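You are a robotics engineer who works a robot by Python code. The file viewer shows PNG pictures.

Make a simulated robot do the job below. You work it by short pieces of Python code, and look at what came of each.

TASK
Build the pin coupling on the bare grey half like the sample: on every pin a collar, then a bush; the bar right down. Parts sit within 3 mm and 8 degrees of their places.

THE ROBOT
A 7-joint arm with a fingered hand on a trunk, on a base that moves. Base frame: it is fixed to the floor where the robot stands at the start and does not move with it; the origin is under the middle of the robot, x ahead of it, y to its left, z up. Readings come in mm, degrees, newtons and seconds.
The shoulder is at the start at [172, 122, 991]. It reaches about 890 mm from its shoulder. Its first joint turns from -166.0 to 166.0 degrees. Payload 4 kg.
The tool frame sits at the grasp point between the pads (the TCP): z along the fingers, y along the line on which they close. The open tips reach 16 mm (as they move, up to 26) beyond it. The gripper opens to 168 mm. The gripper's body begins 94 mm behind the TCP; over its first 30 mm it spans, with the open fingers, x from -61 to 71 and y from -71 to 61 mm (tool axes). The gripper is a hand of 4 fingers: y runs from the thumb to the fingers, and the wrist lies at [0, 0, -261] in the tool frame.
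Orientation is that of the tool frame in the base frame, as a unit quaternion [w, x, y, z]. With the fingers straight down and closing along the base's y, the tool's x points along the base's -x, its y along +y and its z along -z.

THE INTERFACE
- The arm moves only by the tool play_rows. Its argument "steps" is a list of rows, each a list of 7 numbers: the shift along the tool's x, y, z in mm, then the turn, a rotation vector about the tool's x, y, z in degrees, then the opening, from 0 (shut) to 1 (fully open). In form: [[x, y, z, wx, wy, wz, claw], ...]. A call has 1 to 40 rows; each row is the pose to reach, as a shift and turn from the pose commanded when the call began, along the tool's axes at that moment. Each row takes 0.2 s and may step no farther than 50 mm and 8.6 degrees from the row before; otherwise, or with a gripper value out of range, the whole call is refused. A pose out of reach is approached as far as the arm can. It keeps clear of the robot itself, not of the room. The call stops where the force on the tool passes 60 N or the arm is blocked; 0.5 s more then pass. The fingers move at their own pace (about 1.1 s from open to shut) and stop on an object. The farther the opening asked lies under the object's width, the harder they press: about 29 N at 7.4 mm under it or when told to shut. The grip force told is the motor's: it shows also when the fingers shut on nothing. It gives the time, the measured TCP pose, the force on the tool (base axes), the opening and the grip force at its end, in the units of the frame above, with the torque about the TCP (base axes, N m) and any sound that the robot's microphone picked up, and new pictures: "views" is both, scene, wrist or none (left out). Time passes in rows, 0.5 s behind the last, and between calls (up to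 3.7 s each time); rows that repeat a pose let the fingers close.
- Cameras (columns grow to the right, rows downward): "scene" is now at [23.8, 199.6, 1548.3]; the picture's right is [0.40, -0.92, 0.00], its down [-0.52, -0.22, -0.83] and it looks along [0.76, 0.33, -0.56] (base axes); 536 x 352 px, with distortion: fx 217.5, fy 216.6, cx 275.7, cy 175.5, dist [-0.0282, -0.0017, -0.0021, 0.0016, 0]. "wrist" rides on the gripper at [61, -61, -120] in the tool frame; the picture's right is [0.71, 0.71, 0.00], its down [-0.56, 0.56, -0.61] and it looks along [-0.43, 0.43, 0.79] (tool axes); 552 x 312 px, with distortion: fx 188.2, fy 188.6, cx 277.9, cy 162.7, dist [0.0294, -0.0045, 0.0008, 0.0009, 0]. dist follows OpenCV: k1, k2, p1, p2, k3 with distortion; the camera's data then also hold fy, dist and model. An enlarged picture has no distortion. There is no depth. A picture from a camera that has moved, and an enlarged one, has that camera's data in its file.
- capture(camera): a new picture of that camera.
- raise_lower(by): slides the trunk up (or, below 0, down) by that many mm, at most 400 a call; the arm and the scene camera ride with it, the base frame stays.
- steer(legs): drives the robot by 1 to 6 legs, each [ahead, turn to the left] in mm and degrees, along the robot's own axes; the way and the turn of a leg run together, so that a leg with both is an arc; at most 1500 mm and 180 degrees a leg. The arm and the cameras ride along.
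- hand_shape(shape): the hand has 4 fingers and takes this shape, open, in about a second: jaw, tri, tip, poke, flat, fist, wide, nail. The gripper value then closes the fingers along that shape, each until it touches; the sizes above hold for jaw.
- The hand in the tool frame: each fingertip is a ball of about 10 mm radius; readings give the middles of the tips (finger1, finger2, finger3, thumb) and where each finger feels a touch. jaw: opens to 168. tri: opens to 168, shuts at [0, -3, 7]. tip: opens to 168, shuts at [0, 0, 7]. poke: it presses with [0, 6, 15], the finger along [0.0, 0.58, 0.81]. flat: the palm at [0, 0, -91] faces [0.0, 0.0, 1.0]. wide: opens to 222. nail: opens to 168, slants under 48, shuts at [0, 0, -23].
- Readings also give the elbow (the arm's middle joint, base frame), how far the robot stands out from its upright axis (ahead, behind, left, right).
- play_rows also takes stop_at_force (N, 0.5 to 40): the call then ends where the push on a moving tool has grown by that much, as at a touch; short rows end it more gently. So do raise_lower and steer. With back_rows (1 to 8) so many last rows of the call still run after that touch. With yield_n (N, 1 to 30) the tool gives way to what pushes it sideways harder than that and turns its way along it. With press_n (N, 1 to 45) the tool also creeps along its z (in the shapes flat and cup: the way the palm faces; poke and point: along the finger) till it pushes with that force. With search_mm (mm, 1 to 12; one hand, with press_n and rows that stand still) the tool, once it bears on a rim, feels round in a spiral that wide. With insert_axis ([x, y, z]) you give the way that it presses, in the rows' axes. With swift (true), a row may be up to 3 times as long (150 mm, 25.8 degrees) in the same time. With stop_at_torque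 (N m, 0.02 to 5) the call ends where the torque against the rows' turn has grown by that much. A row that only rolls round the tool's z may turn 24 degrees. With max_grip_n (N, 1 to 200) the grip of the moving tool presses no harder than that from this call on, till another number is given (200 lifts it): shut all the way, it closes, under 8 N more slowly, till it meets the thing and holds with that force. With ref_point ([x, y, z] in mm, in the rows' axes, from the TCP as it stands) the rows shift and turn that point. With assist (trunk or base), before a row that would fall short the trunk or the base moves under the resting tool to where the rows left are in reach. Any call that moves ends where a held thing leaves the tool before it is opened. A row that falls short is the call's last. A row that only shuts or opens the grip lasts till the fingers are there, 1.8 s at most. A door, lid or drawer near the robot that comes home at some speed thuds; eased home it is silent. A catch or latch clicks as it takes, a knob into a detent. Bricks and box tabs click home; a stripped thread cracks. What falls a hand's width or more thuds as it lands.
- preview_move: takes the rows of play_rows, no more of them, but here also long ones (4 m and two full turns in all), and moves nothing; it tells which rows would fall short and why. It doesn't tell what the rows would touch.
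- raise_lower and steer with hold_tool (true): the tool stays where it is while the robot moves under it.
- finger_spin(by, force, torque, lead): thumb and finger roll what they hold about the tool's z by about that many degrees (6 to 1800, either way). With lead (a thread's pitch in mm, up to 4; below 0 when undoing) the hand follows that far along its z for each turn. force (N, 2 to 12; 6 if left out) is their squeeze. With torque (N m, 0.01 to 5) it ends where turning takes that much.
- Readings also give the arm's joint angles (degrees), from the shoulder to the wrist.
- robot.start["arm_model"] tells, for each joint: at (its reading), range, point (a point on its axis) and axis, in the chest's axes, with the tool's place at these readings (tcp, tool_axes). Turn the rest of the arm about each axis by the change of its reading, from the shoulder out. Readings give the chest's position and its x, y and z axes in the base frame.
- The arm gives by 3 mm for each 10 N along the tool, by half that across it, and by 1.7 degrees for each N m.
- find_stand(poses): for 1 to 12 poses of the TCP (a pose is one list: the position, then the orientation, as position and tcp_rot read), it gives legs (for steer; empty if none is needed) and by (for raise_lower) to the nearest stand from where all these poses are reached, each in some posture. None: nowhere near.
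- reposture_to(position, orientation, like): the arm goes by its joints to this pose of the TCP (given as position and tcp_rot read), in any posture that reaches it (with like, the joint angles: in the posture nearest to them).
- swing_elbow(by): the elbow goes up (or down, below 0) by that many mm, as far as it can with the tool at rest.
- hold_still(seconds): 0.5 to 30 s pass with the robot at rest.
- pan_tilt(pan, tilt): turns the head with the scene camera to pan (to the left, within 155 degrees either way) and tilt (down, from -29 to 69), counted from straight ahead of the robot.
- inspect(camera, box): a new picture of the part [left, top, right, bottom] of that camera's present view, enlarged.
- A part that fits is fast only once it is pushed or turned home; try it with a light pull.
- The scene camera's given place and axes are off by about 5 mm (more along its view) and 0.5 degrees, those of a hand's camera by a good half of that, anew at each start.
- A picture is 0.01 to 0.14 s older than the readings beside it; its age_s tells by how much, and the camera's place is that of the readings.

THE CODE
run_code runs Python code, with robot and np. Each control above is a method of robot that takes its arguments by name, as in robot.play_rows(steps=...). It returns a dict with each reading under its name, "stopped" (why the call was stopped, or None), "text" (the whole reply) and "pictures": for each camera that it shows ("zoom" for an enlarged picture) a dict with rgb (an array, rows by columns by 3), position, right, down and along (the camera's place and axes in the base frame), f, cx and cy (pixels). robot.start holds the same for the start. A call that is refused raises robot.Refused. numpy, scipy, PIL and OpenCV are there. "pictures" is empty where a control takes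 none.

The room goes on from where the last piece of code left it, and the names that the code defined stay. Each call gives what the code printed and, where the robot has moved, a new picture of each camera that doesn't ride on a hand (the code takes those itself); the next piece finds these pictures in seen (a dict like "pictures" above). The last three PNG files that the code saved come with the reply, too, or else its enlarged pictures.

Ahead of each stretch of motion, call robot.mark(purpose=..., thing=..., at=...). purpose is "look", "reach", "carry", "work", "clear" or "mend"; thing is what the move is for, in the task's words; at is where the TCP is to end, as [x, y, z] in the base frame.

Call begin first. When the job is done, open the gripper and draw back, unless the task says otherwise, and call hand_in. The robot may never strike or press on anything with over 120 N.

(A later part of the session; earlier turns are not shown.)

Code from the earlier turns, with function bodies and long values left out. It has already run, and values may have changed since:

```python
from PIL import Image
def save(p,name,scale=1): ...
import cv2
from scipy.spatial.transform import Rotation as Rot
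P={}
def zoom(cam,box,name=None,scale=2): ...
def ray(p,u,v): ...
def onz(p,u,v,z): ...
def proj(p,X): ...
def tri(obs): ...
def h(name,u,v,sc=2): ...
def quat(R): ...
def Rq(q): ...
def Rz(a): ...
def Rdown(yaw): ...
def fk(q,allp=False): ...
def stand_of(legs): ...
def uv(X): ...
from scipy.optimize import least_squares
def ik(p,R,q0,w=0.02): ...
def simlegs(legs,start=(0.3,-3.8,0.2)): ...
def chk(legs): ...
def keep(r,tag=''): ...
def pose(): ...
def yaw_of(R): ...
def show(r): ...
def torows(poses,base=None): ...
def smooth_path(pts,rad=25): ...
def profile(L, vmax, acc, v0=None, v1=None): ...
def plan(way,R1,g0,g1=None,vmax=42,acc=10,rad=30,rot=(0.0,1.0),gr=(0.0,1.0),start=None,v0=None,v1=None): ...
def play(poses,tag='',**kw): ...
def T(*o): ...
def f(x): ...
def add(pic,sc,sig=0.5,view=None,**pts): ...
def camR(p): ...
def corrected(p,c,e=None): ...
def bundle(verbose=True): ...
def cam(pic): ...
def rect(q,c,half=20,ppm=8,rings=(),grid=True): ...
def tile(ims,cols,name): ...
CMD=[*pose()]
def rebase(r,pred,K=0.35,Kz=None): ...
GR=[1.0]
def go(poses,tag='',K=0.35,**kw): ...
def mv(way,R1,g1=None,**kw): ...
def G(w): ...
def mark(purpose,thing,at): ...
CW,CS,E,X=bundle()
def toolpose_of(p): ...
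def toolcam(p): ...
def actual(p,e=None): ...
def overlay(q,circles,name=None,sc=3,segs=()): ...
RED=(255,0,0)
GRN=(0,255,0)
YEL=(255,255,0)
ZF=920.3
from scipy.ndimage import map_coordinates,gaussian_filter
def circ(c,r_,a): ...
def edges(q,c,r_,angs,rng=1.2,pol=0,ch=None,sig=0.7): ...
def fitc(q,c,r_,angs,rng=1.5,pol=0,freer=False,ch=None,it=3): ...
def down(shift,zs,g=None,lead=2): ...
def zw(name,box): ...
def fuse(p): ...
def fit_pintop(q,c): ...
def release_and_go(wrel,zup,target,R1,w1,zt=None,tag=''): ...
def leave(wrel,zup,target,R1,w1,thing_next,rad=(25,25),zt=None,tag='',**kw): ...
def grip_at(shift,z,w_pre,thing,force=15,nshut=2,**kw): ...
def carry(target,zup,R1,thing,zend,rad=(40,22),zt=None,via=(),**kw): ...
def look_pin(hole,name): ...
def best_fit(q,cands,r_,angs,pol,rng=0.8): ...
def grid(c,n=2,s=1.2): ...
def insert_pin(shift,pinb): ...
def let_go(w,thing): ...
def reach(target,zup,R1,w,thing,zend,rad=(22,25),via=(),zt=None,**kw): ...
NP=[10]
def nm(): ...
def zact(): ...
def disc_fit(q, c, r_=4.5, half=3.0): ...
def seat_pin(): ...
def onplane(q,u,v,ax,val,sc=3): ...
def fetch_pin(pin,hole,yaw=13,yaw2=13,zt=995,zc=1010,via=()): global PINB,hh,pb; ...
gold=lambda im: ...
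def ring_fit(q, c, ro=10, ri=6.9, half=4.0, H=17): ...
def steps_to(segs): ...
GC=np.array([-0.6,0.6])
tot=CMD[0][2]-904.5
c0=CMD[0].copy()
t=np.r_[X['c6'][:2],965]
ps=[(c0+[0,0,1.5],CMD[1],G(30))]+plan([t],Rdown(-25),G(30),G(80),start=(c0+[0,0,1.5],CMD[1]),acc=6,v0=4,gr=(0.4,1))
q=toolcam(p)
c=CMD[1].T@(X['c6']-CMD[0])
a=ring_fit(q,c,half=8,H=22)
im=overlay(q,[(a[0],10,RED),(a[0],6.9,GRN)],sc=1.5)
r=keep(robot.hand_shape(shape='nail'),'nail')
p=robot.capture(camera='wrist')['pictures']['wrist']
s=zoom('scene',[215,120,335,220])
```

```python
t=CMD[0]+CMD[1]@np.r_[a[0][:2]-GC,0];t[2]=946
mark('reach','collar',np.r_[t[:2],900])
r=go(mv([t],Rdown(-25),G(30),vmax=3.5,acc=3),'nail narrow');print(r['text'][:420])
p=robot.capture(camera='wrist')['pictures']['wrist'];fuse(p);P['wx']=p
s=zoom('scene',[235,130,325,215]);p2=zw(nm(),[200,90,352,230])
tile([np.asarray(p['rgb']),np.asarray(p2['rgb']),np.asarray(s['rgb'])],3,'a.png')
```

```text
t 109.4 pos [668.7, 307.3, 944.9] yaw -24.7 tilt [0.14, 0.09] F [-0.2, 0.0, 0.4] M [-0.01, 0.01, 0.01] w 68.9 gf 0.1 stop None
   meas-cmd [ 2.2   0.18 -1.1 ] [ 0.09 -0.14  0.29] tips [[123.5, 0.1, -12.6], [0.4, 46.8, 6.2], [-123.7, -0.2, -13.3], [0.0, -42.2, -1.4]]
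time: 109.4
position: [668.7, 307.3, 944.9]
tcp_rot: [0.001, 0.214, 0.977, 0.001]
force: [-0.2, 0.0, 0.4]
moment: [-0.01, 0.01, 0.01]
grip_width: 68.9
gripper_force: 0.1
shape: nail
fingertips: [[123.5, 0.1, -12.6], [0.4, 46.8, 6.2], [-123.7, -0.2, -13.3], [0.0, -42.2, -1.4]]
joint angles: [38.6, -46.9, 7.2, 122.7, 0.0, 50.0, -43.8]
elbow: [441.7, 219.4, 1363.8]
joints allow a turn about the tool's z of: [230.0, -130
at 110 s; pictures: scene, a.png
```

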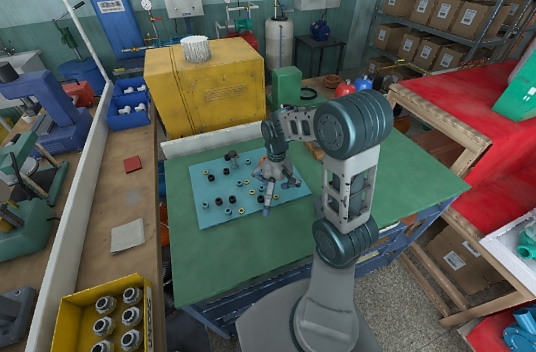

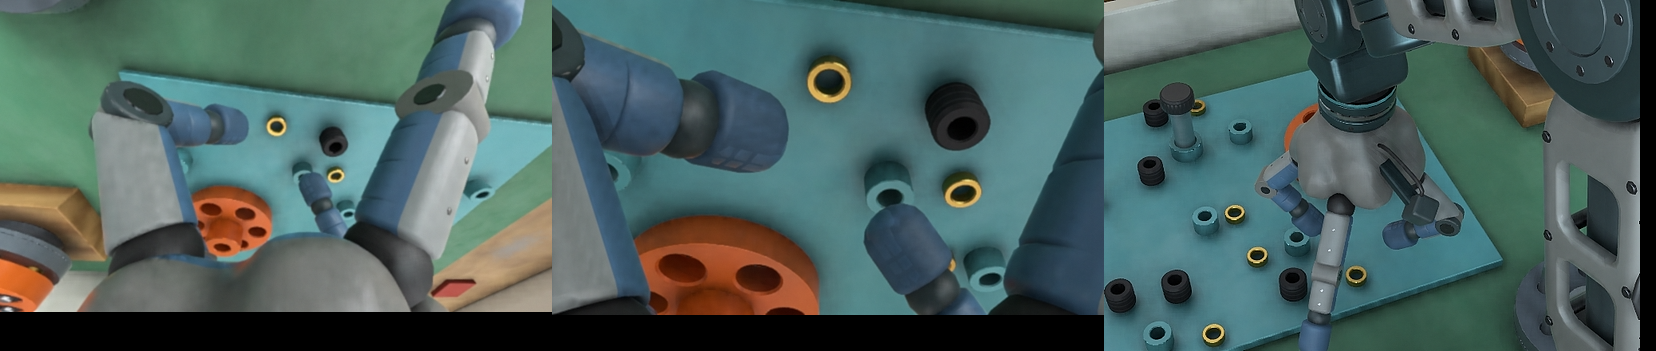

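```python
r=keep(robot.hold_still(seconds=0.5));show(r);print(r['fingertips'])
p=robot.capture(camera='wrist')['pictures']['wrist'];fuse(p);P['wx']=p
s=zoom('scene',[235,130,325,215]);p2=zw(nm(),[200,90,352,230])
tile([np.asarray(p['rgb']),np.asarray(p2['rgb']),np.asarray(s['rgb'])],3,'a.png')
```

```text
t 110.4 pos [668.6, 307.2, 945.0] yaw -24.7 tilt [0.14, 0.09] F [-0.7, 0.0, -0.1] M [0.03, 0.01, -0.01] w 31.1 gf 0.0 stop None
[[121.1, 0.5, -10.7], [-0.1, 24.1, -24.4], [-121.4, 0.3, -11.3], [0.0, -23.5, -24.7]]
at 110 s; pictures: scene, a.png
```

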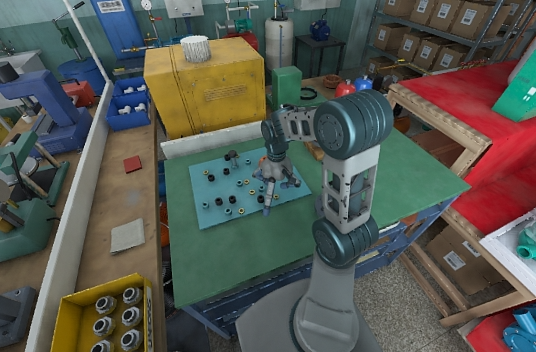

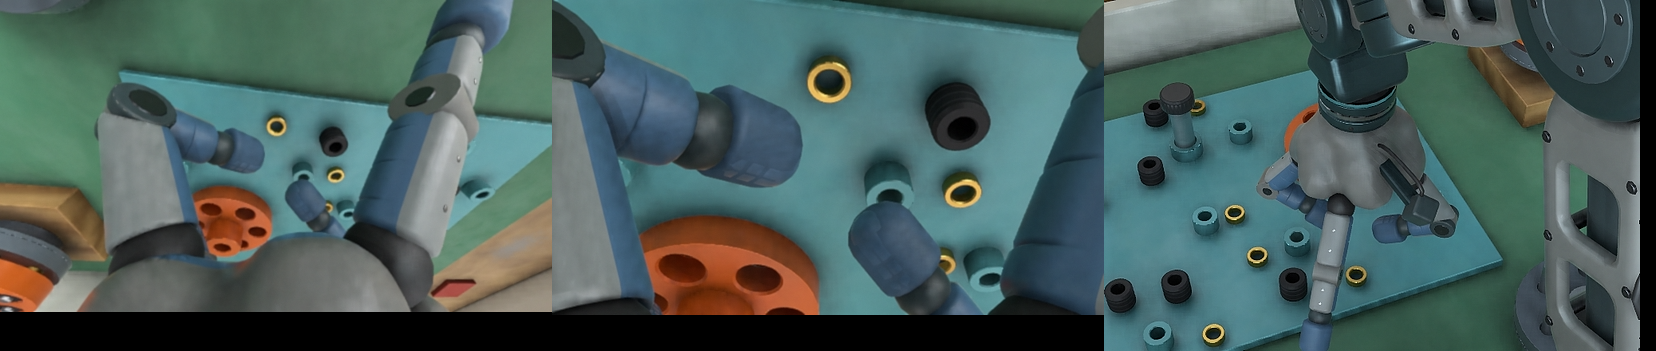

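```python
q=toolcam(P['w4a'])
sil={(-1,0):[(620,532),(690,543),(725,580),(738,640),(700,725),(662,803),(470,705),(510,630),(560,552)],
     (0,1):[(1030,532),(965,540),(925,578),(913,630),(950,720),(990,800),(1180,703),(1135,625),(1085,548)],
     (0,-1):[(525,157),(630,168),(700,220),(733,300),(720,370),(670,412),(590,432)],
     (1,0):[(1130,143),(1020,160),(955,205),(923,280),(935,355),(990,400),(1060,420)]}
def sdf(Pts,d,x):
    re,ze,phi,a_,f_=x;d3=np.array([d[0],d[1],0.]);ax=-d3*np.sin(np.radians(phi))+np.array([0,0,1])*np.cos(np.radians(phi))
    v=Pts-(d3*re+[0,0,ze]);s_=v@ax;rad=np.linalg.norm(v-np.outer(s_,ax),axis=1)
    A=np.stack([rad-(a_-f_),np.maximum(s_+f_,-s_-26+f_)],1)
    return np.linalg.norm(np.maximum(A,0),axis=1)+np.minimum(A.max(1),0)-f_
def res(x):
    o=[]
    for d,pts in sil.items():
        for u,v in pts:
            o0,dd=ray(q,(u+.5)/3-.5,(v+.5)/3-.5);o.append(sdf(o0+np.outer(np.linspace(100,200,600),dd),d,x).min())
    return np.array(o)
s_=least_squares(res,[20,14,36,11,7],loss='soft_l1',f_scale=.3,diff_step=1e-3);print(s_.x,np.abs(s_.fun).mean())
re,ze,phi,a_,f_=s_.x;ph=np.radians(phi)
ctr=np.array([re+f_*np.sin(ph),ze-f_*np.cos(ph)])
lo=ctr+(a_-f_)*np.array([np.cos(ph),np.sin(ph)]);inn=ctr-(a_-f_)*np.array([np.cos(ph),np.sin(ph)])
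print('lowest (r,z)',lo+[0,f_],'innermost',inn-[f_,0])
```

```text
[25.42 11.63 34.09 11.63  4.66] 0.5288102126848774
lowest (r,z) [33.81 16.34] innermost [17.6   3.87]
at 110 s; pictures: none, as the robot has not moved
```

```python
mark('mend','collar',np.r_[CMD[0][:2],907])
r=keep(robot.hand_shape(shape='jaw'),'jaw');GR[0]=1.0;show(r)
c0=CMD[0].copy();R=CMD[1]
ps=[(c0-[0,0,dz],R,G(w)) for dz,w in ((1,130),(3,90),(6,55),(10,36),(14,32),(18,32))]
r=go(ps,'narrow')
p=zw(nm(),[230,105,322,175]);fuse(p);q=toolcam(p)
c=CMD[1].T@(X['c6']-CMD[0]);a=ring_fit(q,c);print(c,a)
tot=CMD[0][2]-910.5
r=go(down(a[0][:2]-GC,steps_to([(tot-3,5),(tot,3)]),lead=2),'down collar')
r=go([(CMD[0].copy(),CMD[1],GR[0])]*5,'press mat',press_n=5);print(r['text'][:520]);print(zact())
p=zw(nm(),[230,115,322,185]);q=toolcam(p);c=CMD[1].T@(X['c6']-CMD[0]);a=ring_fit(q,c);print(c,a)
overlay(q,[(a[0],10,RED),(a[0],6.9,GRN)],'a.png',sc=1.5);
```

```text
t 111.3 pos [668.6, 307.2, 945.0] yaw -24.7 tilt [0.14, 0.09] F [-0.4, -0.3, 0.0] M [0.05, -0.01, 0.01] w 167.5 gf 0.1 stop None
t 114.0 pos [667.8, 307.2, 928.5] yaw -24.7 tilt [0.14, 0.09] F [0.3, -0.2, 0.0] M [-0.02, 0.03, 0.0] w 48.3 gf 0.1 stop None
   meas-cmd [-0.21  0.01  1.04] [ 0.01 -0.07  0.03] tips [[33.6, -0.5, 6.8], [-0.4, 39.2, 7.0], [-34.3, -0.4, 6.7], [0.4, -31.3, 6.8]]
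[-0.21  0.7  31.84] (array([ 0.35,  0.52, 31.84]), 10, 0.8167144275102459, 123.0)
t 115.4 pos [666.2, 308.0, 909.9] yaw -24.7 tilt [0.02, 0.11] F [1.0, 0.8, -0.1] M [0.02, 0.03, 0.02] w 31.8 gf 0.1 stop None
   meas-cmd [-0.63  0.57 -0.6 ] [ 0.01  0.06 -0.01] tips [[26.3, -0.7, 6.6], [-0.2, 26.2, 6.3], [-24.4, 0.5, 7.6], [0.4, -26.7, 7.2]]
t 116.5 pos [666.0, 307.4, 906.9] yaw -25.1 tilt [0.2, -0.16] F [-0.4, 1.0, 5.0] M [0.1, 0.01, 0.06] w 31.9 gf 0.2 stop None
   meas-cmd [-0.61 -0.23 -3.39] [-0.27 -0.13 -0.37] tips [[24.8, 0.3, 6.5], [-0.2, 24.2, 7.2], [-24.4, 0.5, 7.6], [0.4, -26.7, 7.2]]
time: 116.5
position: [666.0, 307.4, 906.9]
tcp_rot: [0.002, 0.217, 0.976, -0.001]
force: [-0.4, 1.0, 5.0]
mean force: [-0.12, 0.37, 3.53]
moment: [0.1, 0.01, 0.06]
grip_width: 31.9
gripper_force: 0.2
shape: jaw
fingertips: [[24.8, 0.3, 6.5], [-0.2, 24.2, 7.2], [-24.4, 0.5, 7.6], [0.4, -26.7, 7.2]]
touch: [[26.5, 0.7, 18.4], [0.6, 26.7, 17.8], [-26.0, 3.1, 18.2], -]
joint angles: [38.2, -46.9, 12.2, 125.4, 0.3, 42.3, -43.2]
elbow: [462.3, 228.5, 1357.5]
joints allow a turn about the tool's z of: [240.0, -130.0]
tru
907.3831327376932
[-1.79  1.13 10.94] (array([-1.61,  0.44, 10.94]), 10, 0.7799850388242232, 136.0)
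at 117 s; pictures: scene, a.png
```

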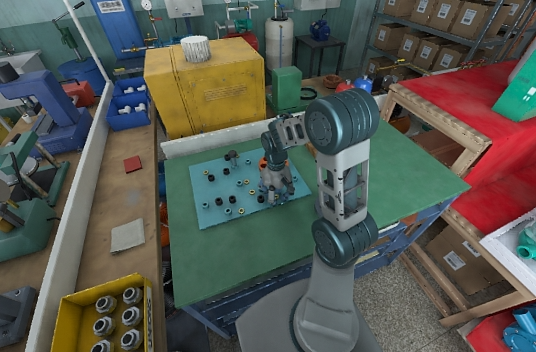

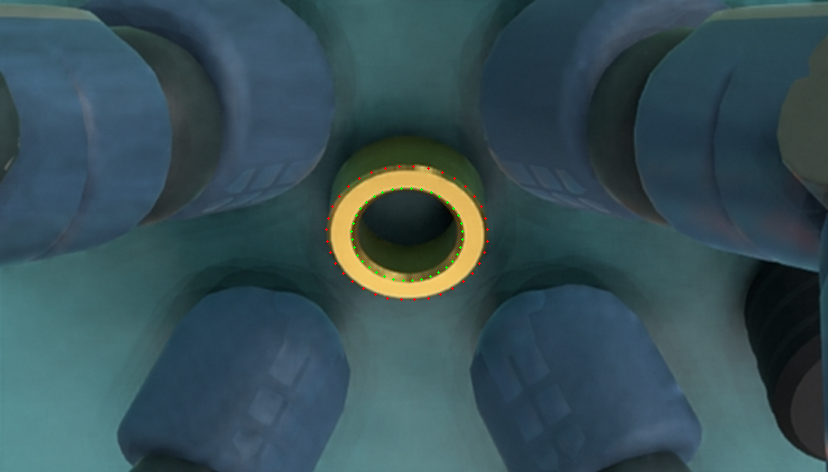

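```python
mark('reach','collar',CMD[0])
r=go([(CMD[0].copy(),CMD[1],0.0)]*4,'shut collar',press_n=5,max_grip_n=5);print(r.get('touch'))
p=zw(nm(),[230,115,322,185]);fuse(p);q=toolcam(p);a=ring_fit(q,[-.6,.6,CMD[0][2]-896.45]);print(a,CMD[0])
overlay(q,[(a[0],10,RED),(a[0],6.9,GRN)],'a.png',sc=1.5);
```

```text
t 118.0 pos [667.5, 306.7, 907.3] yaw -25.1 tilt [0.04, -0.36] F [0.5, 0.6, 5.1] M [0.01, -0.01, -0.05] w 15.4 gf 4.8 stop None
   meas-cmd [ 1.36 -0.76 -0.08] [-0.3   0.05 -0.14] tips [[16.0, -0.1, 4.9], [0.8, 16.4, 6.3], [-15.6, 0.3, 7.0], [-0.6, -14.7, 6.6]]
[[9.9, -1.4, 10.4], [1.2, 10.6, 9.9], [-9.3, 1.7, 10.0], [-0.6, -8.5, 9.8]]
(array([ 0.96,  2.66, 10.96]), 10, 0.15657735134507245, 28.0) [666.96 306.87 907.41]
at 118 s; pictures: scene, a.png
```

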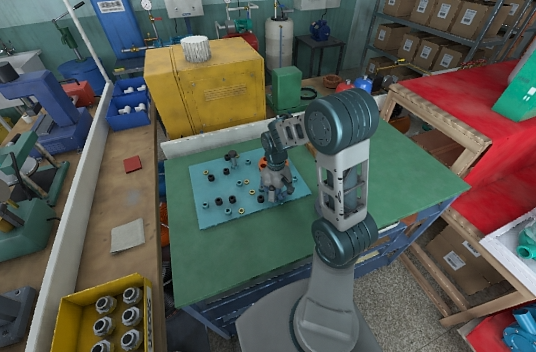

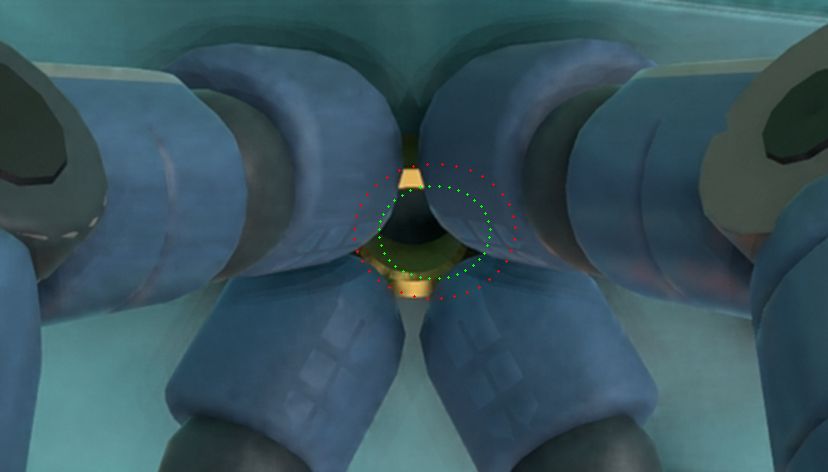

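```python
mark('carry','collar',CMD[0]+[0,0,30])
r=go(down([0,0],[-2,-5,-10,-17,-25,-30]),'lift collar');print(r.get('touch'))
p=zw(nm(),[230,115,322,185]);fuse(p);q=toolcam(p)
overlay(q,[([-.6,.6,10.9],10,RED),([-.6,.6,10.9],6.9,GRN)],'a.png',sc=1.5);
```

```text
t 119.4 pos [665.4, 306.2, 916.9] yaw -25.1 tilt [0.01, -0.47] F [-0.2, -0.3, 0.6] M [0.02, 0.03, -0.02] w 0.0 gf 0.7 stop stopped in row 5: the held thing left the tool; the commanded pose is now the measured one
   meas-cmd [ -1.56  -0.67 -20.51] [-0.25  0.07  0.01] tips [[12.5, -0.4, 8.5], [-1.0, 11.9, 8.6], [-12.5, 0.0, 8.3], [-0.3, -10.2, 7.6]]
None
at 119 s; pictures: scene, a.png
```

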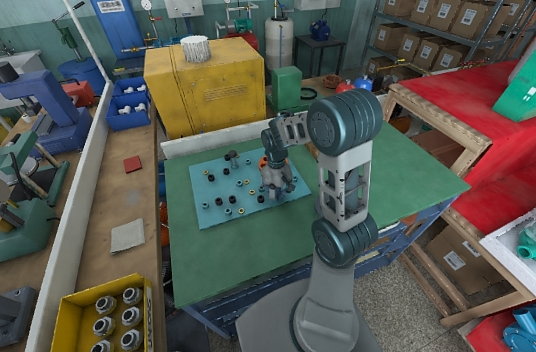

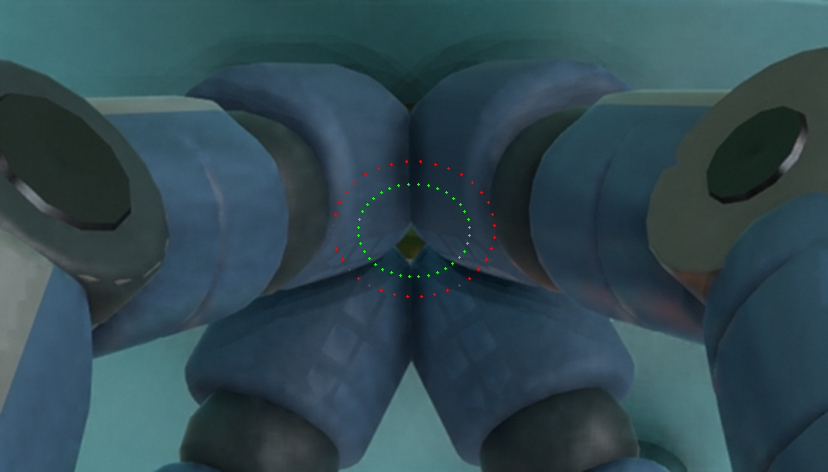

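```python
def hand_spheres(rho):
    S=[];K=np.array([60.3+0.45*(rho-25.8),-45.7]);M=np.array([rho,7.]);ax=(M-K)/np.linalg.norm(M-K);tn=np.array([-ax[1],ax[0]])
    loc=[]
    rc=M+ax*3.3
    for a_ in np.radians(np.arange(0,360,30)): loc.append((*(rc+tn*7*np.cos(a_)),7*np.sin(a_),4.7))
    for s__ in np.linspace(4,np.linalg.norm(M-K),16): loc.append((*(M-ax*s__),0,11.7))
    loc.append((*K,0,15))
    for f_ in np.linspace(0,1,8): loc.append((*(K+(np.array([45,-98])-K)*f_),0,14))
    for d in ((1,0),(0,1),(-1,0),(0,-1)):
        for r_,z_,w_,rad in loc: S.append((d[0]*r_-d[1]*w_,d[1]*r_+d[0]*w_,z_,rad))
    S+=[(66,-66,-130,24),(0,0,-150,60)]+[(40*np.cos(a_),40*np.sin(a_),-115,24) for a_ in np.radians(np.arange(0,360,30))]
    return np.array(S)
ZT=889.0
SOCK={n:X[n][:2].copy() for n in ('p1','p2','p3','p4','p5','p6')}
DONE=set()
def obstacles(skip=()):
    O={}
    for n,c in SOCK.items(): O['s'+n]=(*c,12.7,ZT,ZT+15)
    for n in X:
        if n in skip or n in DONE: continue
        if n[0]=='c': O[n]=(*X[n][:2],10,ZT,ZT+8.4)
        if n[0]=='b' and n!='bar': O[n]=(*X[n][:2],12,ZT,ZT+22.2)
    O['sbar']=(*X['bar'][:2],16.7,ZT,ZT+15)
    if 'bar' not in skip: O['shank']=(*X['bar'][:2],10,ZT,ZT+82);O['head']=(*X['bar'][:2],17,ZT+65,ZT+82.5)
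    if 'oh' not in skip: O['flange']=(*X['oh'][:2],65,ZT,ZT+22.6);O['hub']=(*X['oh'][:2],24,ZT,ZT+50)
    return O
def clearance(p,R,rhos,O,lifts=(0,8,16,30)):
    best=(1e9,None)
    for rho in rhos:
        S=hand_spheres(rho)
        for dz in lifts:
            W=S[:,:3]@R.T+p+[0,0,dz]
            for n,(x,y,r_,z0,z1) in O.items():
                dr=np.hypot(W[:,0]-x,W[:,1]-y)-r_;dv=np.maximum(W[:,2]-z1,z0-W[:,2])
                d=np.hypot(np.maximum(dr,0),np.maximum(dv,0))+np.minimum(np.maximum(dr,dv),0)-S[:,3]
                if d.min()<best[0]: best=(round(float(d.min()),1),n)
    return best
OFF=np.array([17.5,-17.5,0])
for n in ('c6','c3','c2','c1','c4','c5'):
    O=obstacles([n]+['c6']);out=[]
    for yaw in range(-240,91,10):
        R=Rdown(yaw);p=np.r_[X[n][:2],907.3]-R@OFF
        c=clearance(p,R,(36,28),O,lifts=(0,12))
        if c[0]>0.5: out.append('%d:%.0f'%(yaw,c[0]))
    print(n,' '.join(out))
```

```text
c6 -240:14 -230:10 -220:7 -210:5 -200:5 -190:7 -180:11 -170:15 -160:21 -150:26 -140:27 -130:22 -120:18 -110:16 -100:15 -90:16 -80:12 -70:8 -60:6 -50:5 0:1
c3 50:1
c2 -190:3 -180:8 -170:12 -160:14 -150:5 -120:6 -110:8 -100:10 -90:4
c1 -130:5 -120:2 -60:4 -50:9 -40:14 -30:20 -20:25 -10:28 0:22 10:17 20:11 30:6 40:1
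c4 -120:5 -110:10 -100:6 -90:2
c5 -90:2 -80:4
at 119 s; pictures: none, as the robot has not moved
```

```python
R=Rdown(-72);t=np.r_[X['c6'][:2],934]-R@OFF
print(clearance(np.r_[t[:2],907.3],R,(36,28),obstacles(['c6'])))
c0=CMD[0].copy()
mark('mend','collar',np.r_[t[:2],907])
r=go(mv([np.r_[c0[:2],938],t],R,G(54),rad=15,acc=5,rot=(.2,1),gr=(0,.6)),'hover c6 side')
def look_collar(n,off=OFF,half=4):
    p=zw(nm(),[230,85,322,160]);fuse(p);q=toolcam(p)
    c=CMD[1].T@(X[n]-CMD[0]);a=ring_fit(q,c,half=half);print('collar pred',c,a)
    return q,a
q,a=look_collar('c6',half=6)
overlay(q,[(a[0],10,RED),(a[0],6.9,GRN)],'a.png',sc=1.5);
```

```text
(8.8, 'b5')
t 121.5 pos [688.4, 297.2, 935.4] yaw -72.2 tilt [0.24, -0.46] F [-0.4, 0.0, -0.2] M [0.0, -0.01, -0.02] w 52.4 gf 0.0 stop None
   meas-cmd [-1.92  0.72  1.4 ] [-0.45 -0.24 -0.18] tips [[36.8, 0.2, 6.6], [-0.8, 35.9, 6.1], [-36.3, -0.5, 6.8], [0.1, -37.1, 7.3]]
collar pred [ 16.46 -16.53  38.48] (array([ 16.02, -19.34,  38.48]), 10, 0.7407812481384627, 71.0)
at 121 s; pictures: scene, a.png
```

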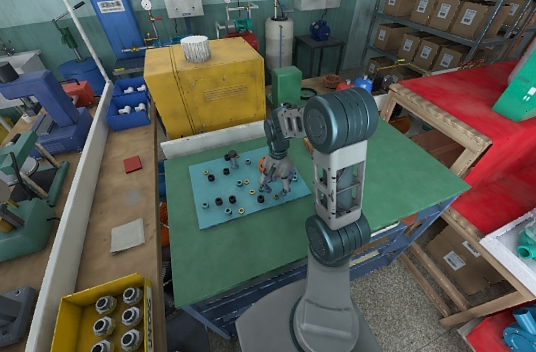

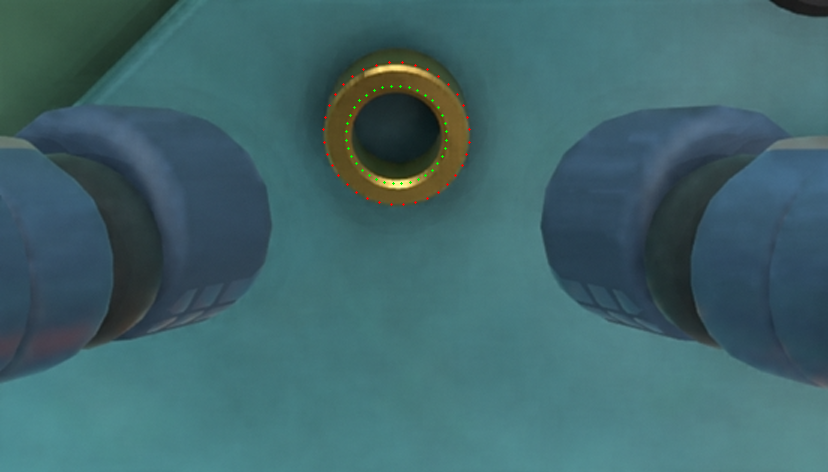

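```python
tot=CMD[0][2]-908.3
mark('reach','collar',CMD[0]-[0,0,tot+1])
r=go(down(a[0][:2]-OFF[:2]-GC,steps_to([(tot-3,6),(tot,3)]),lead=2),'down collar')
c0=CMD[0].copy();R=CMD[1]
r=go([(c0,R,GR[0])]*2+[(c0,R,G(34))]*4,'pinch',press_n=3,max_grip_n=5);print(r.get('touch'))
p=zw(nm(),[230,100,322,170]);fuse(p);q=toolcam(p);a=ring_fit(q,[15,-15,CMD[0][2]-896.45],half=6);print(a,CMD[0])
overlay(q,[(a[0],10,RED),(a[0],6.9,GRN)],'a.png',sc=1.5);
```

```text
t 122.9 pos [687.2, 295.9, 908.1] yaw -71.9 tilt [0.19, -0.13] F [0.0, -0.4, 1.5] M [0.07, 0.04, 0.0] w 52.4 gf 0.1 stop None
   meas-cmd [ 0.26  0.23 -0.2 ] [ 0.04 -0.1   0.23] tips [[36.8, 0.2, 6.6], [-0.8, 35.9, 6.1], [-36.3, -0.5, 6.8], [0.1, -37.1, 7.3]]
t 124.8 pos [688.2, 294.3, 907.3] yaw -71.9 tilt [0.12, -0.23] F [1.3, 0.4, 2.1] M [-0.01, 0.01, -0.04] w 33.2 gf 0.0 stop stopped in row 6: the held thing left the tool; the commanded pose is now the measured one
   meas-cmd [ 1.17 -1.45 -0.93] [-0.07  0.    0.08] tips [[26.4, 0.2, 5.7], [-0.2, 26.1, 5.5], [-24.6, -0.1, 6.3], [0.2, -25.4, 6.0]]
[None, None, None, [2.1, -25.5, 18.0]]
(array([ 16.81, -17.69,  10.77]), 10, 0.5753558235590212, 50.0) [687.84 294.91 907.22]
at 125 s; pictures: scene, a.png
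```

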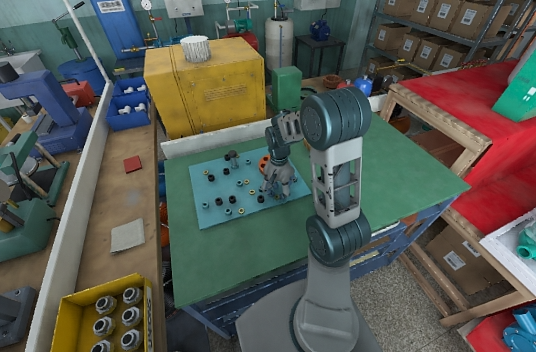

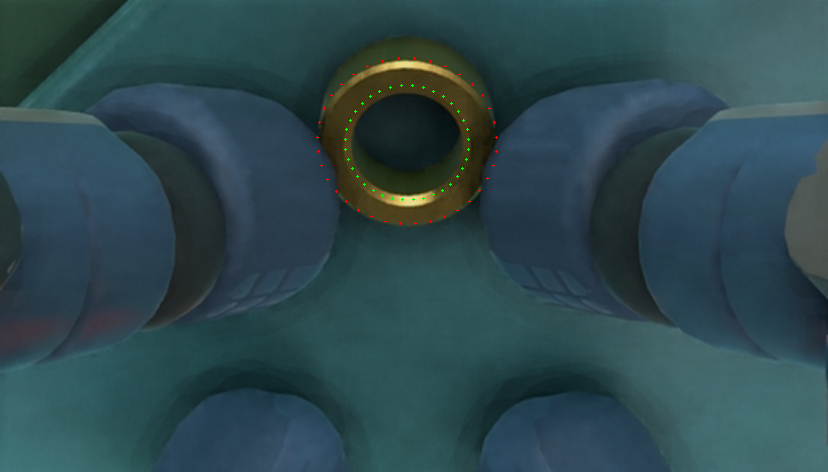

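```python
OFF=np.array([14.3,-14.3,0])
c0=CMD[0].copy();R=CMD[1];t=c0+R@np.r_[a[0][:2]-OFF[:2]-GC,0];t[2]=c0[2]+0.6
mark('mend','collar',t)
r=go([(c0+[0,0,1],R,G(44)),((c0+t)/2+[0,0,1],R,G(44)),(t,R,G(44))],'shift')
c0=CMD[0].copy();R=CMD[1]
r=go([(c0,R,GR[0])]*2+[(c0,R,G(25))]*4,'pinch',press_n=3,max_grip_n=5);print(r.get('touch'))
p=zw(nm(),[230,100,322,170]);fuse(p);q=toolcam(p);a=ring_fit(q,[13,-13,CMD[0][2]-896.45],half=6);print(a,CMD[0])
overlay(q,[(a[0],10,RED),(a[0],6.9,GRN)],'a.png',sc=1.5);
```

```text
t 126.0 pos [680.6, 295.9, 908.2] yaw -71.9 tilt [0.12, -0.23] F [0.1, -1.2, 1.0] M [0.01, 0.0, 0.0] w 44.4 gf 0.1 stop None
   meas-cmd [-2.48 -0.73  0.38] [-0.05 -0.01  0.02] tips [[32.7, 0.4, 5.8], [0.2, 31.0, 6.0], [-31.8, -0.6, 6.6], [-0.5, -31.6, 6.4]]
t 127.9 pos [682.9, 297.6, 907.4] yaw -71.9 tilt [0.03, -0.16] F [0.1, 0.5, 2.6] M [-0.01, 0.05, -0.01] w 28.7 gf 5.3 stop None
   meas-cmd [ 0.69  1.22 -0.55] [0.04 0.09 0.02] tips [[20.9, -0.8, 5.1], [-0.6, 18.6, 3.1], [-15.9, 1.0, 3.2], [0.1, -22.4, 5.7]]
[[16.9, -3.9, 10.1], None, None, [4.4, -18.6, 9.7]]
(array([ 10.19, -11.19,  10.93]), 10, 0.3637692287501787, 51.0) [682.41 296.83 907.38]
at 128 s; pictures: scene, a.png
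```

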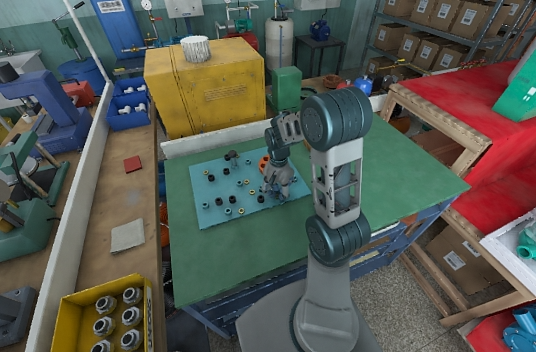

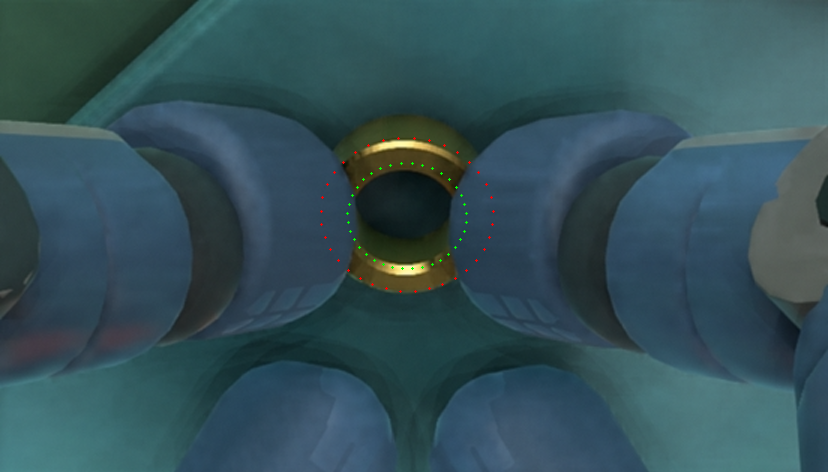

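```python
mark('carry','collar',CMD[0]+[0,0,30])
r=go(down([0,0],[-2,-5,-10,-17,-25,-30]),'lift collar');print(r.get('touch'))
p=zw(nm(),[230,100,322,170]);fuse(p);q=toolcam(p)
overlay(q,[(a[0],10,RED),(a[0],6.9,GRN)],'a.png',sc=1.5);
```

```text
t 129.6 pos [683.9, 295.4, 937.7] yaw -71.9 tilt [0.12, -0.23] F [0.3, -0.5, -0.5] M [0.04, -0.03, 0.0] w 27.1 gf 5.1 stop None
   meas-cmd [ 1.49 -1.43  0.32] [-0.02 -0.06  0.03] tips [[17.0, -0.7, 5.1], [0.2, 17.3, 4.1], [-15.9, 1.0, 3.2], [-0.1, -19.9, 4.8]]
[[17.1, -5.8, 16.4], None, None, [4.9, -20.0, 15.7]]
at 130 s; pictures: scene, a.png
```

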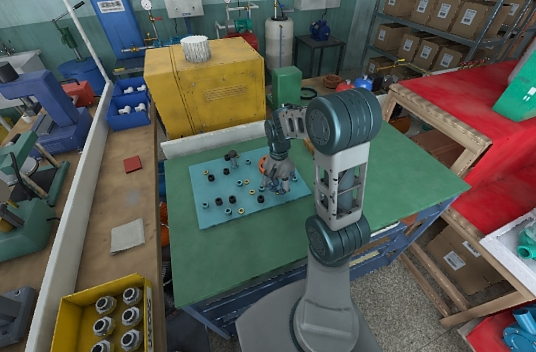

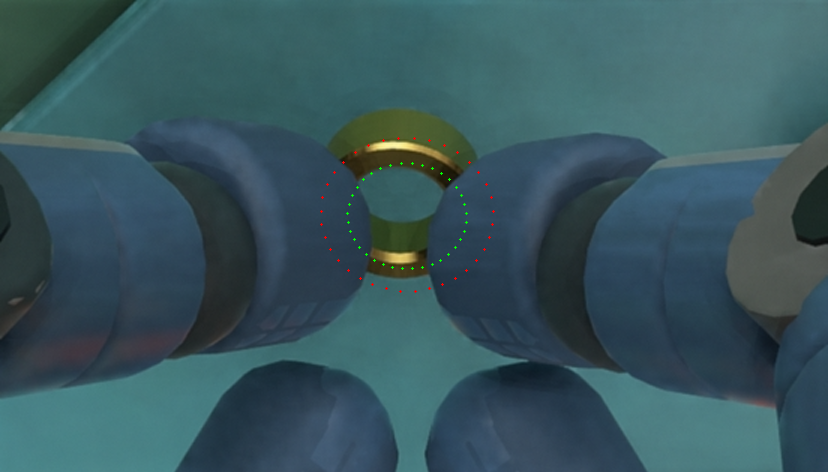

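```python
DG=np.array([1,-1,0])/2**.5; LT=np.array([1,1,0])/2**.5   # toward the camera; along the pinch
def collar_frame(x):
    R=Rot.from_rotvec(LT*np.radians(x[3])+DG*np.radians(x[4])).as_matrix();return np.array(x[:3]),R
def collar_pts(x,r_,dz,angs):
    c,R=collar_frame(x);a=np.radians(angs);return c+np.stack([np.cos(a)*r_,np.sin(a)*r_,0*a+dz],1)@R.T
def draw_collar(q,x,sc=2):
    im=cv2.resize(np.asarray(q['rgb']).astype(np.uint8),None,fx=sc,fy=sc,interpolation=cv2.INTER_CUBIC)
    for r_,dz,col in ((10,-3.7,RED),(10,3.7,YEL),(6.25,-3.55,GRN),(6.25,3.55,(0,255,255))):
        for u,v in (proj(q,collar_pts(x,r_,dz,np.arange(0,360,10)))+.5)*sc-.5: cv2.circle(im,(int(round(u)),int(round(v))),1,col,-1)
    return im
CE=[(10,3.7,-45,55,'near bottom'),(10,-3.7,135,25,'far top'),(6.25,-3.55,-45,55,'bore near top'),(6.25,3.55,135,45,'bore far bottom')]
def collar_edges(q,x,rng):
    im=np.asarray(q['rgb']).astype(float);ims=[gaussian_filter(im[...,k],0.7) for k in range(3)];g=gaussian_filter(im[...,0]*0.5+im[...,1]*0.5-im[...,2]*1.2,0.8)
    out=[];ds=np.linspace(-rng,rng,41)
    for k,(r_,dz,a0,da,_) in enumerate(CE):
        for a_ in np.arange(a0-da,a0+da+1,5):
            m=np.array([proj(q,collar_pts(x,r_+d,dz,np.array([a_])))[0] for d in (-rng,rng)]);m=m[0]+np.outer((ds+rng)/2/rng,m[1]-m[0])
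            v=map_coordinates(g,[m[:,1],m[:,0]],order=1);gr=gaussian_filter(np.gradient(v,ds),1.2)*(-1 if r_>8 else 1);j=int(np.argmax(gr))
            if 0<j<40 and gr[j]>8: out.append((k,*m[j],gr[j]))
    return np.array(out)
def fit_collar(q,x0,zsig=1.0,verbose=False):
    x=np.array(x0,float);z0=x[2]
    for rng in (2.0,1.2,0.6,0.5):
        e=collar_edges(q,x,rng);rays=[ray(q,u,v) for _,u,v,_g in e];O_=rays[0][0];D_=np.array([d for o,d in rays]);rr=np.array([CE[int(k)][0] for k in e[:,0]]);dz=np.array([CE[int(k)][1] for k in e[:,0]])
        def f(x):
            c,R=collar_frame(x);o=R.T@(O_-c);d=D_@R;s=(dz-o[2])/d[:,2];pp=o+d*s[:,None]
            return np.r_[(np.hypot(pp[:,0],pp[:,1])-rr)/0.08,(x[2]-z0)/zsig,x[4]/2.0]
        s=least_squares(f,x,loss='cauchy');x=s.x
    return x,round(float(np.median(abs(s.fun[:-2]))*0.08),3),[int((e[:,0]==k).sum()) for k in range(4)]
ims=[]
for pic,x0 in (('w%d'%(NP[0]-2),[16.8,-17.7,15,0,0]),('w%d'%(NP[0]-1),[10.2,-11.2,15,0,0]),('w%d'%NP[0],[10,-11.5,15,-12,0]),('w%d'%NP[0],[10,-11.5,15,12,0])):
    q=toolcam(P[pic]);x,e_,n_=fit_collar(q,x0);print(pic,x,e_,n_);ims.append(draw_collar(q,x)[30:430,380:720])
tile(ims,4,'a.png')
```

```text
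w34 [ 16.24 -17.17  15.28  -1.74  -0.42] 0.025 [23, 11, 23, 19]
w35 [  9.28 -10.77  15.6   -1.67  -0.43] 0.025 [23, 10, 23, 19]
w36 [ 7.13 -9.69 22.58  4.53 -2.29] 0.07 [23, 11, 22, 18]
w36 [ 7.21 -9.8  22.33  4.58 -2.21] 0.064 [23, 11, 22, 19]
at 130 s; pictures: a.png
```

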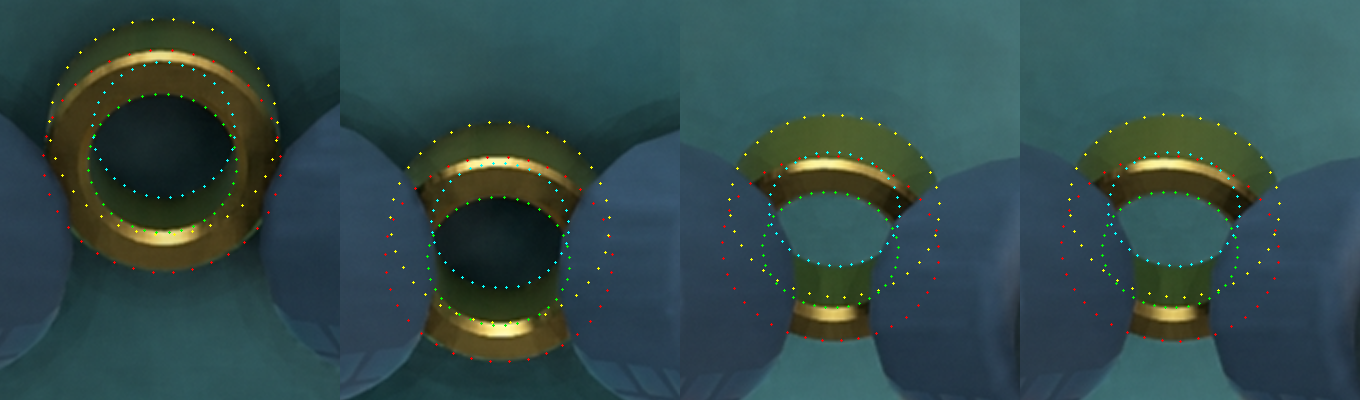

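```python
xa=x.copy()
r=keep(robot.hold_still(seconds=1.5));show(r);print(r['fingertips'],r.get('touch'))
p=zw(nm(),[230,100,322,170]);q=toolcam(p);x,e_,n_=fit_collar(q,[8,-10,21,4,0]);print(x,e_,n_)
x1,e_,n_=fit_collar(toolcam(P['w36']),[8,-10,21,4,0]);print(x1,e_,n_)
s=zoom('scene',[250,165,310,205])
tile([draw_collar(q,x)[30:430,330:770],np.asarray(s['rgb'])],2,'a.png')
```

```text
t 131.1 pos [683.6, 295.3, 937.5] yaw -71.9 tilt [0.12, -0.23] F [0.9, 0.6, 0.1] M [-0.02, -0.02, -0.01] w 27.1 gf 5.1 stop None
[[17.0, -0.7, 5.1], [0.2, 17.3, 4.1], [-15.9, 1.0, 3.2], [-0.1, -19.9, 4.8]] [[17.0, -5.4, 15.9], None, None, [4.8, -20.0, 16.0]]
[ 7.3  -9.91 22.03  4.67 -1.9 ] 0.057 [23, 11, 22, 17]
[ 7.16 -9.74 22.48  4.56 -2.26] 0.063 [23, 11, 22, 19]
at 131 s; pictures: scene, a.png
```

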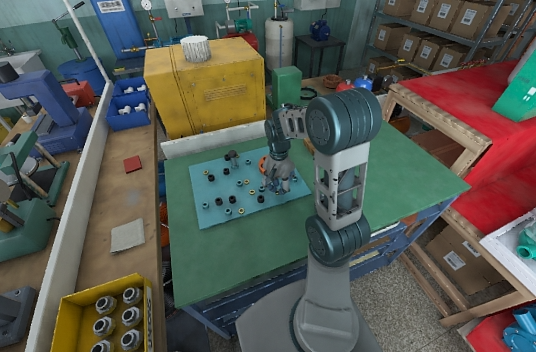

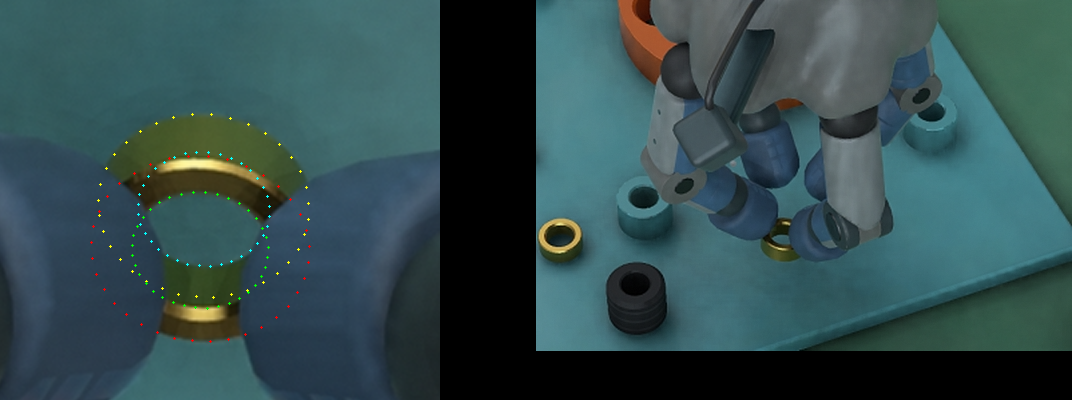

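```python
ZP=952.9
def level_pose(x,yaw,target,gap,k=0.85):
    # tool pose that levels the collar and puts its bottom centre 'gap' over target
    c,Rc=collar_frame(np.r_[x[:3],(x[3]+1.7)*k,(x[4]+0.4)*k]);R=Rdown(yaw)@Rc.T
    b=collar_pts(x,0,4.2,np.array([0.]))[0]
    return np.r_[target[:2],ZP+gap]-R@b,R
xc=np.array([7.6,-10.2,21.2,4.6,-1.9])
t,R=level_pose(xc,-58.6,X['h5'],6);print(t)
c0=CMD[0].copy();mark('carry','collar',t-[0,0,17])
ps=mv([np.r_[c0[:2],998],np.r_[t[:2],998],t],R,None,rad=[45,12],acc=5,vmax=26,v0=4,v1=3,rot=(.1,.85))
r=go(ps,'carry collar');print(r.get('touch'),r['joint angles'])
p=zw(nm(),[230,85,322,165]);fuse(p);q=toolcam(p);x,e_,n_=fit_collar(q,xc);print(x,e_,n_)
pt=CMD[1].T@(np.r_[X['h5'][:2],ZP]-CMD[0]);print('pin top pred',pt)
s=zoom('scene',[305,180,365,220])
tile([draw_collar(q,x)[30:560,330:770],overlay(q,[],sc=2)[30:560,330:770],np.asarray(s['rgb'])],3,'a.png')
```

```text
[546.36 124.5  985.34]
t 134.5 pos [546.1, 123.6, 984.8] yaw -58.9 tilt [4.9, -2.5] F [-0.3, 0.3, -0.9] M [0.01, 0.01, -0.02] w 27.1 gf 5.4 stop None
   meas-cmd [-0.26 -0.9  -0.54] [ 0.01 -0.01 -0.18] tips [[17.0, -0.7, 5.1], [0.2, 17.3, 4.1], [-15.9, 1.0, 3.2], [-0.1, -19.9, 4.8]]
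[[16.3, -5.9, 16.2], None, None, [6.4, -20.4, 16.1]] [67.3, -57.6, -21.8, 143.5, 4.7, 53.5, -31.8]
[  7.48 -10.07  21.42   6.71  -2.21] 0.071 [23, 10, 22, 17]
pin top pred [ 8.6  -9.91 30.9 ]
at 134 s; pictures: scene, a.png
```

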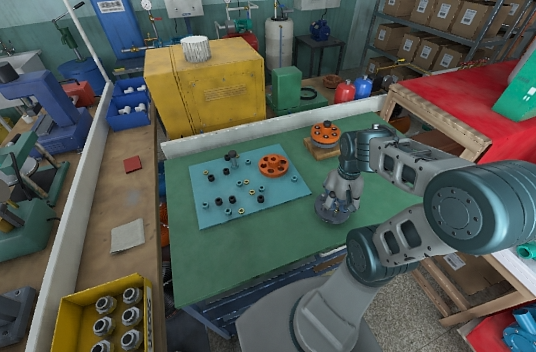

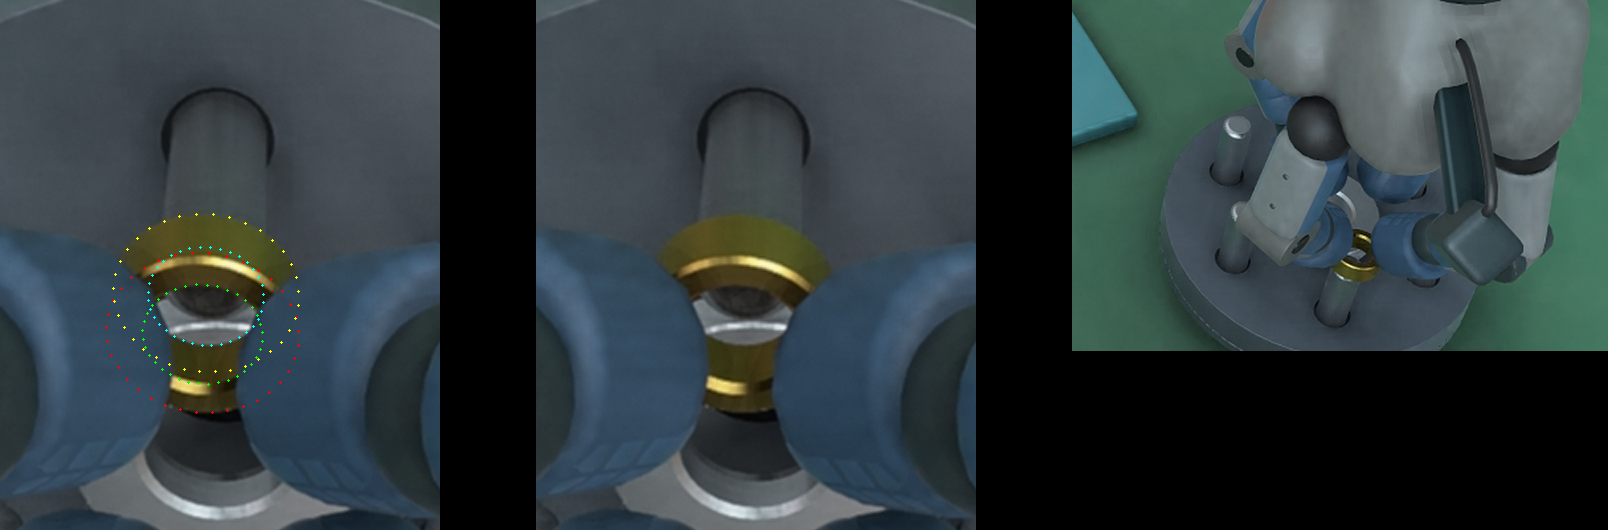

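```python
def worldcam(p):
    q=toolcam(p);R=CMD[1];o=dict(q);o['position']=CMD[0]+R@q['position']
    for k in('right','down','along'): o[k]=R@q[k]
    return o
def shaft_lat(q,c,zs,r_=5.95,rng=2.2):
    # sideways offset of an upright shaft's two outlines, per height
    im=np.asarray(q['rgb']).astype(float);ims=[gaussian_filter(im[...,k],0.7) for k in range(3)]
    d=q['position'][:2]-c[:2];d/=np.linalg.norm(d);l=np.array([-d[1],d[0],0]);ds=np.linspace(-rng,rng,89);tot=np.zeros((2,89))
    for z in zs:
        for k,sg in enumerate((-1,1)):
            m=proj(q,np.r_[c[:2],z]+np.outer(sg*r_+ds,l));v=np.array([map_coordinates(i,[m[:,1],m[:,0]],order=1) for i in ims])
            tot[k]+=np.linalg.norm(np.gradient(v,ds,axis=1),axis=0)
    tot=gaussian_filter(tot,(0,1.5));both=np.sqrt(tot[0]*tot[1])
    return ds[np.argmax(both)],ds[np.argmax(tot,1)],l
def find_pin(qw,hole,far=True):
    c=X[hole];d=qw['position'][:2]-c[:2];az=np.degrees(np.arctan2(d[1],d[0]));d=np.r_[d/np.linalg.norm(d),0]
    b=best_fit(qw,grid(np.r_[c[:2],ZF],1),7.1,az+np.arange(-85,86,5),1)
    lat,lr,l=shaft_lat(qw,b[0],np.arange(ZF+12,ZF+19,1.0))
    top=np.r_[b[0][:2],ZP-1.2]+l*lat*1.5
    e=edges(qw,top,5.95,az+180+np.arange(-24,25,4),2.2,0);lon=float(np.median(np.hypot(*(e[:,:2]-top[:2]).T))-5.95) if len(e)>3 else np.nan
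    print('base',b,'lat',lat,lr,'far edge',lon,len(e))
    return b[0],top,-d,lon
qw=worldcam(p);b,top,away,lon=find_pin(qw,'h5');top2=top+away*lon
cb=CMD[0]+CMD[1]@collar_pts(x,0,4.2,np.array([0.]))[0];print('collar bottom',cb,'pin top',top2,'shift',top2-cb)
im=overlay(qw,[(b,7.1,RED),(top2,5.95,GRN),(np.r_[(b[:2]+top[:2])/2,ZF+16],5.95,YEL)],sc=3)[80:620,500:1150];Image.fromarray(im).save('a.png')
```

```text
base (array([536.42, 124.09, 920.3 ]), 7.1, 0.029317809430446096, 35) lat -0.20000000000000018 [-0.25 -0.1 ] far edge 0.6875000000000187 12
collar bottom [535.18 124.23 958.22] pin top [537.17 124.17 951.7 ] shift [ 1.99 -0.05 -6.52]
at 134 s; pictures: a.png
```

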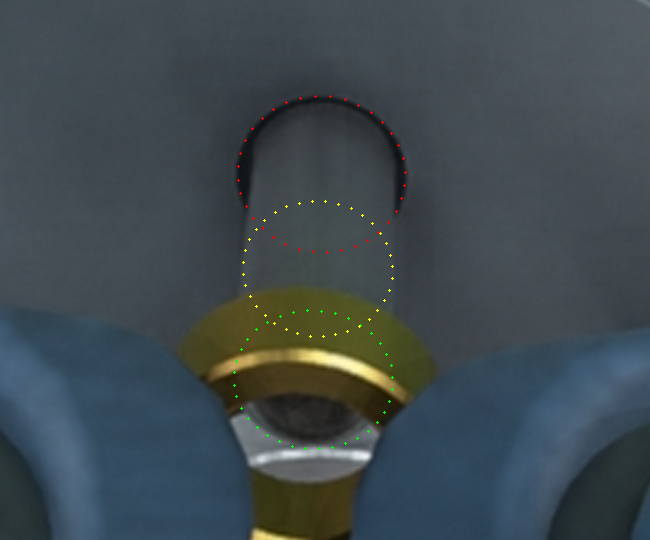

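```python
def downw(shift,zs,g=None,lead=2):
    p0,R=CMD;g=GR[0] if g is None else g
    return [(p0+np.r_[shift,0]*min(1,(i+1)/lead)-np.array([0,0,z]),R,g) for i,z in enumerate(zs)]
gap=cb[2]-ZP
mark('carry','collar',CMD[0]-[0,0,gap+11])
r=go(downw([2.2,-0.05],steps_to([(gap-1.5,1.9),(gap+3.5,1.7),(gap+11,2.5)])),'thread collar',stop_at_force=3.5);print(r.get('touch'))
p=zw(nm(),[230,85,322,165]);fuse(p);q=toolcam(p);print(CMD[0])
s=zoom('scene',[305,180,365,220])
tile([overlay(q,[],sc=1.5)[30:430,230:600],np.asarray(s['rgb'])],2,'a.png')
```

```text
t 136.6 pos [549.1, 124.0, 967.5] yaw -58.7 tilt [4.8, -2.43] F [-0.8, -0.1, 0.3] M [0.03, 0.01, -0.02] w 27.1 gf 5.1 stop None
   meas-cmd [ 1.03  0.1  -1.04] [0.06 0.1  0.04] tips [[17.0, -0.7, 5.1], [0.2, 17.3, 4.1], [-15.9, 1.0, 3.2], [-0.1, -19.9, 4.8]]
[[16.6, -5.9, 16.4], None, None, [5.4, -20.4, 15.6]]
[548.54 123.71 968.14]
at 137 s; pictures: scene, a.png
```

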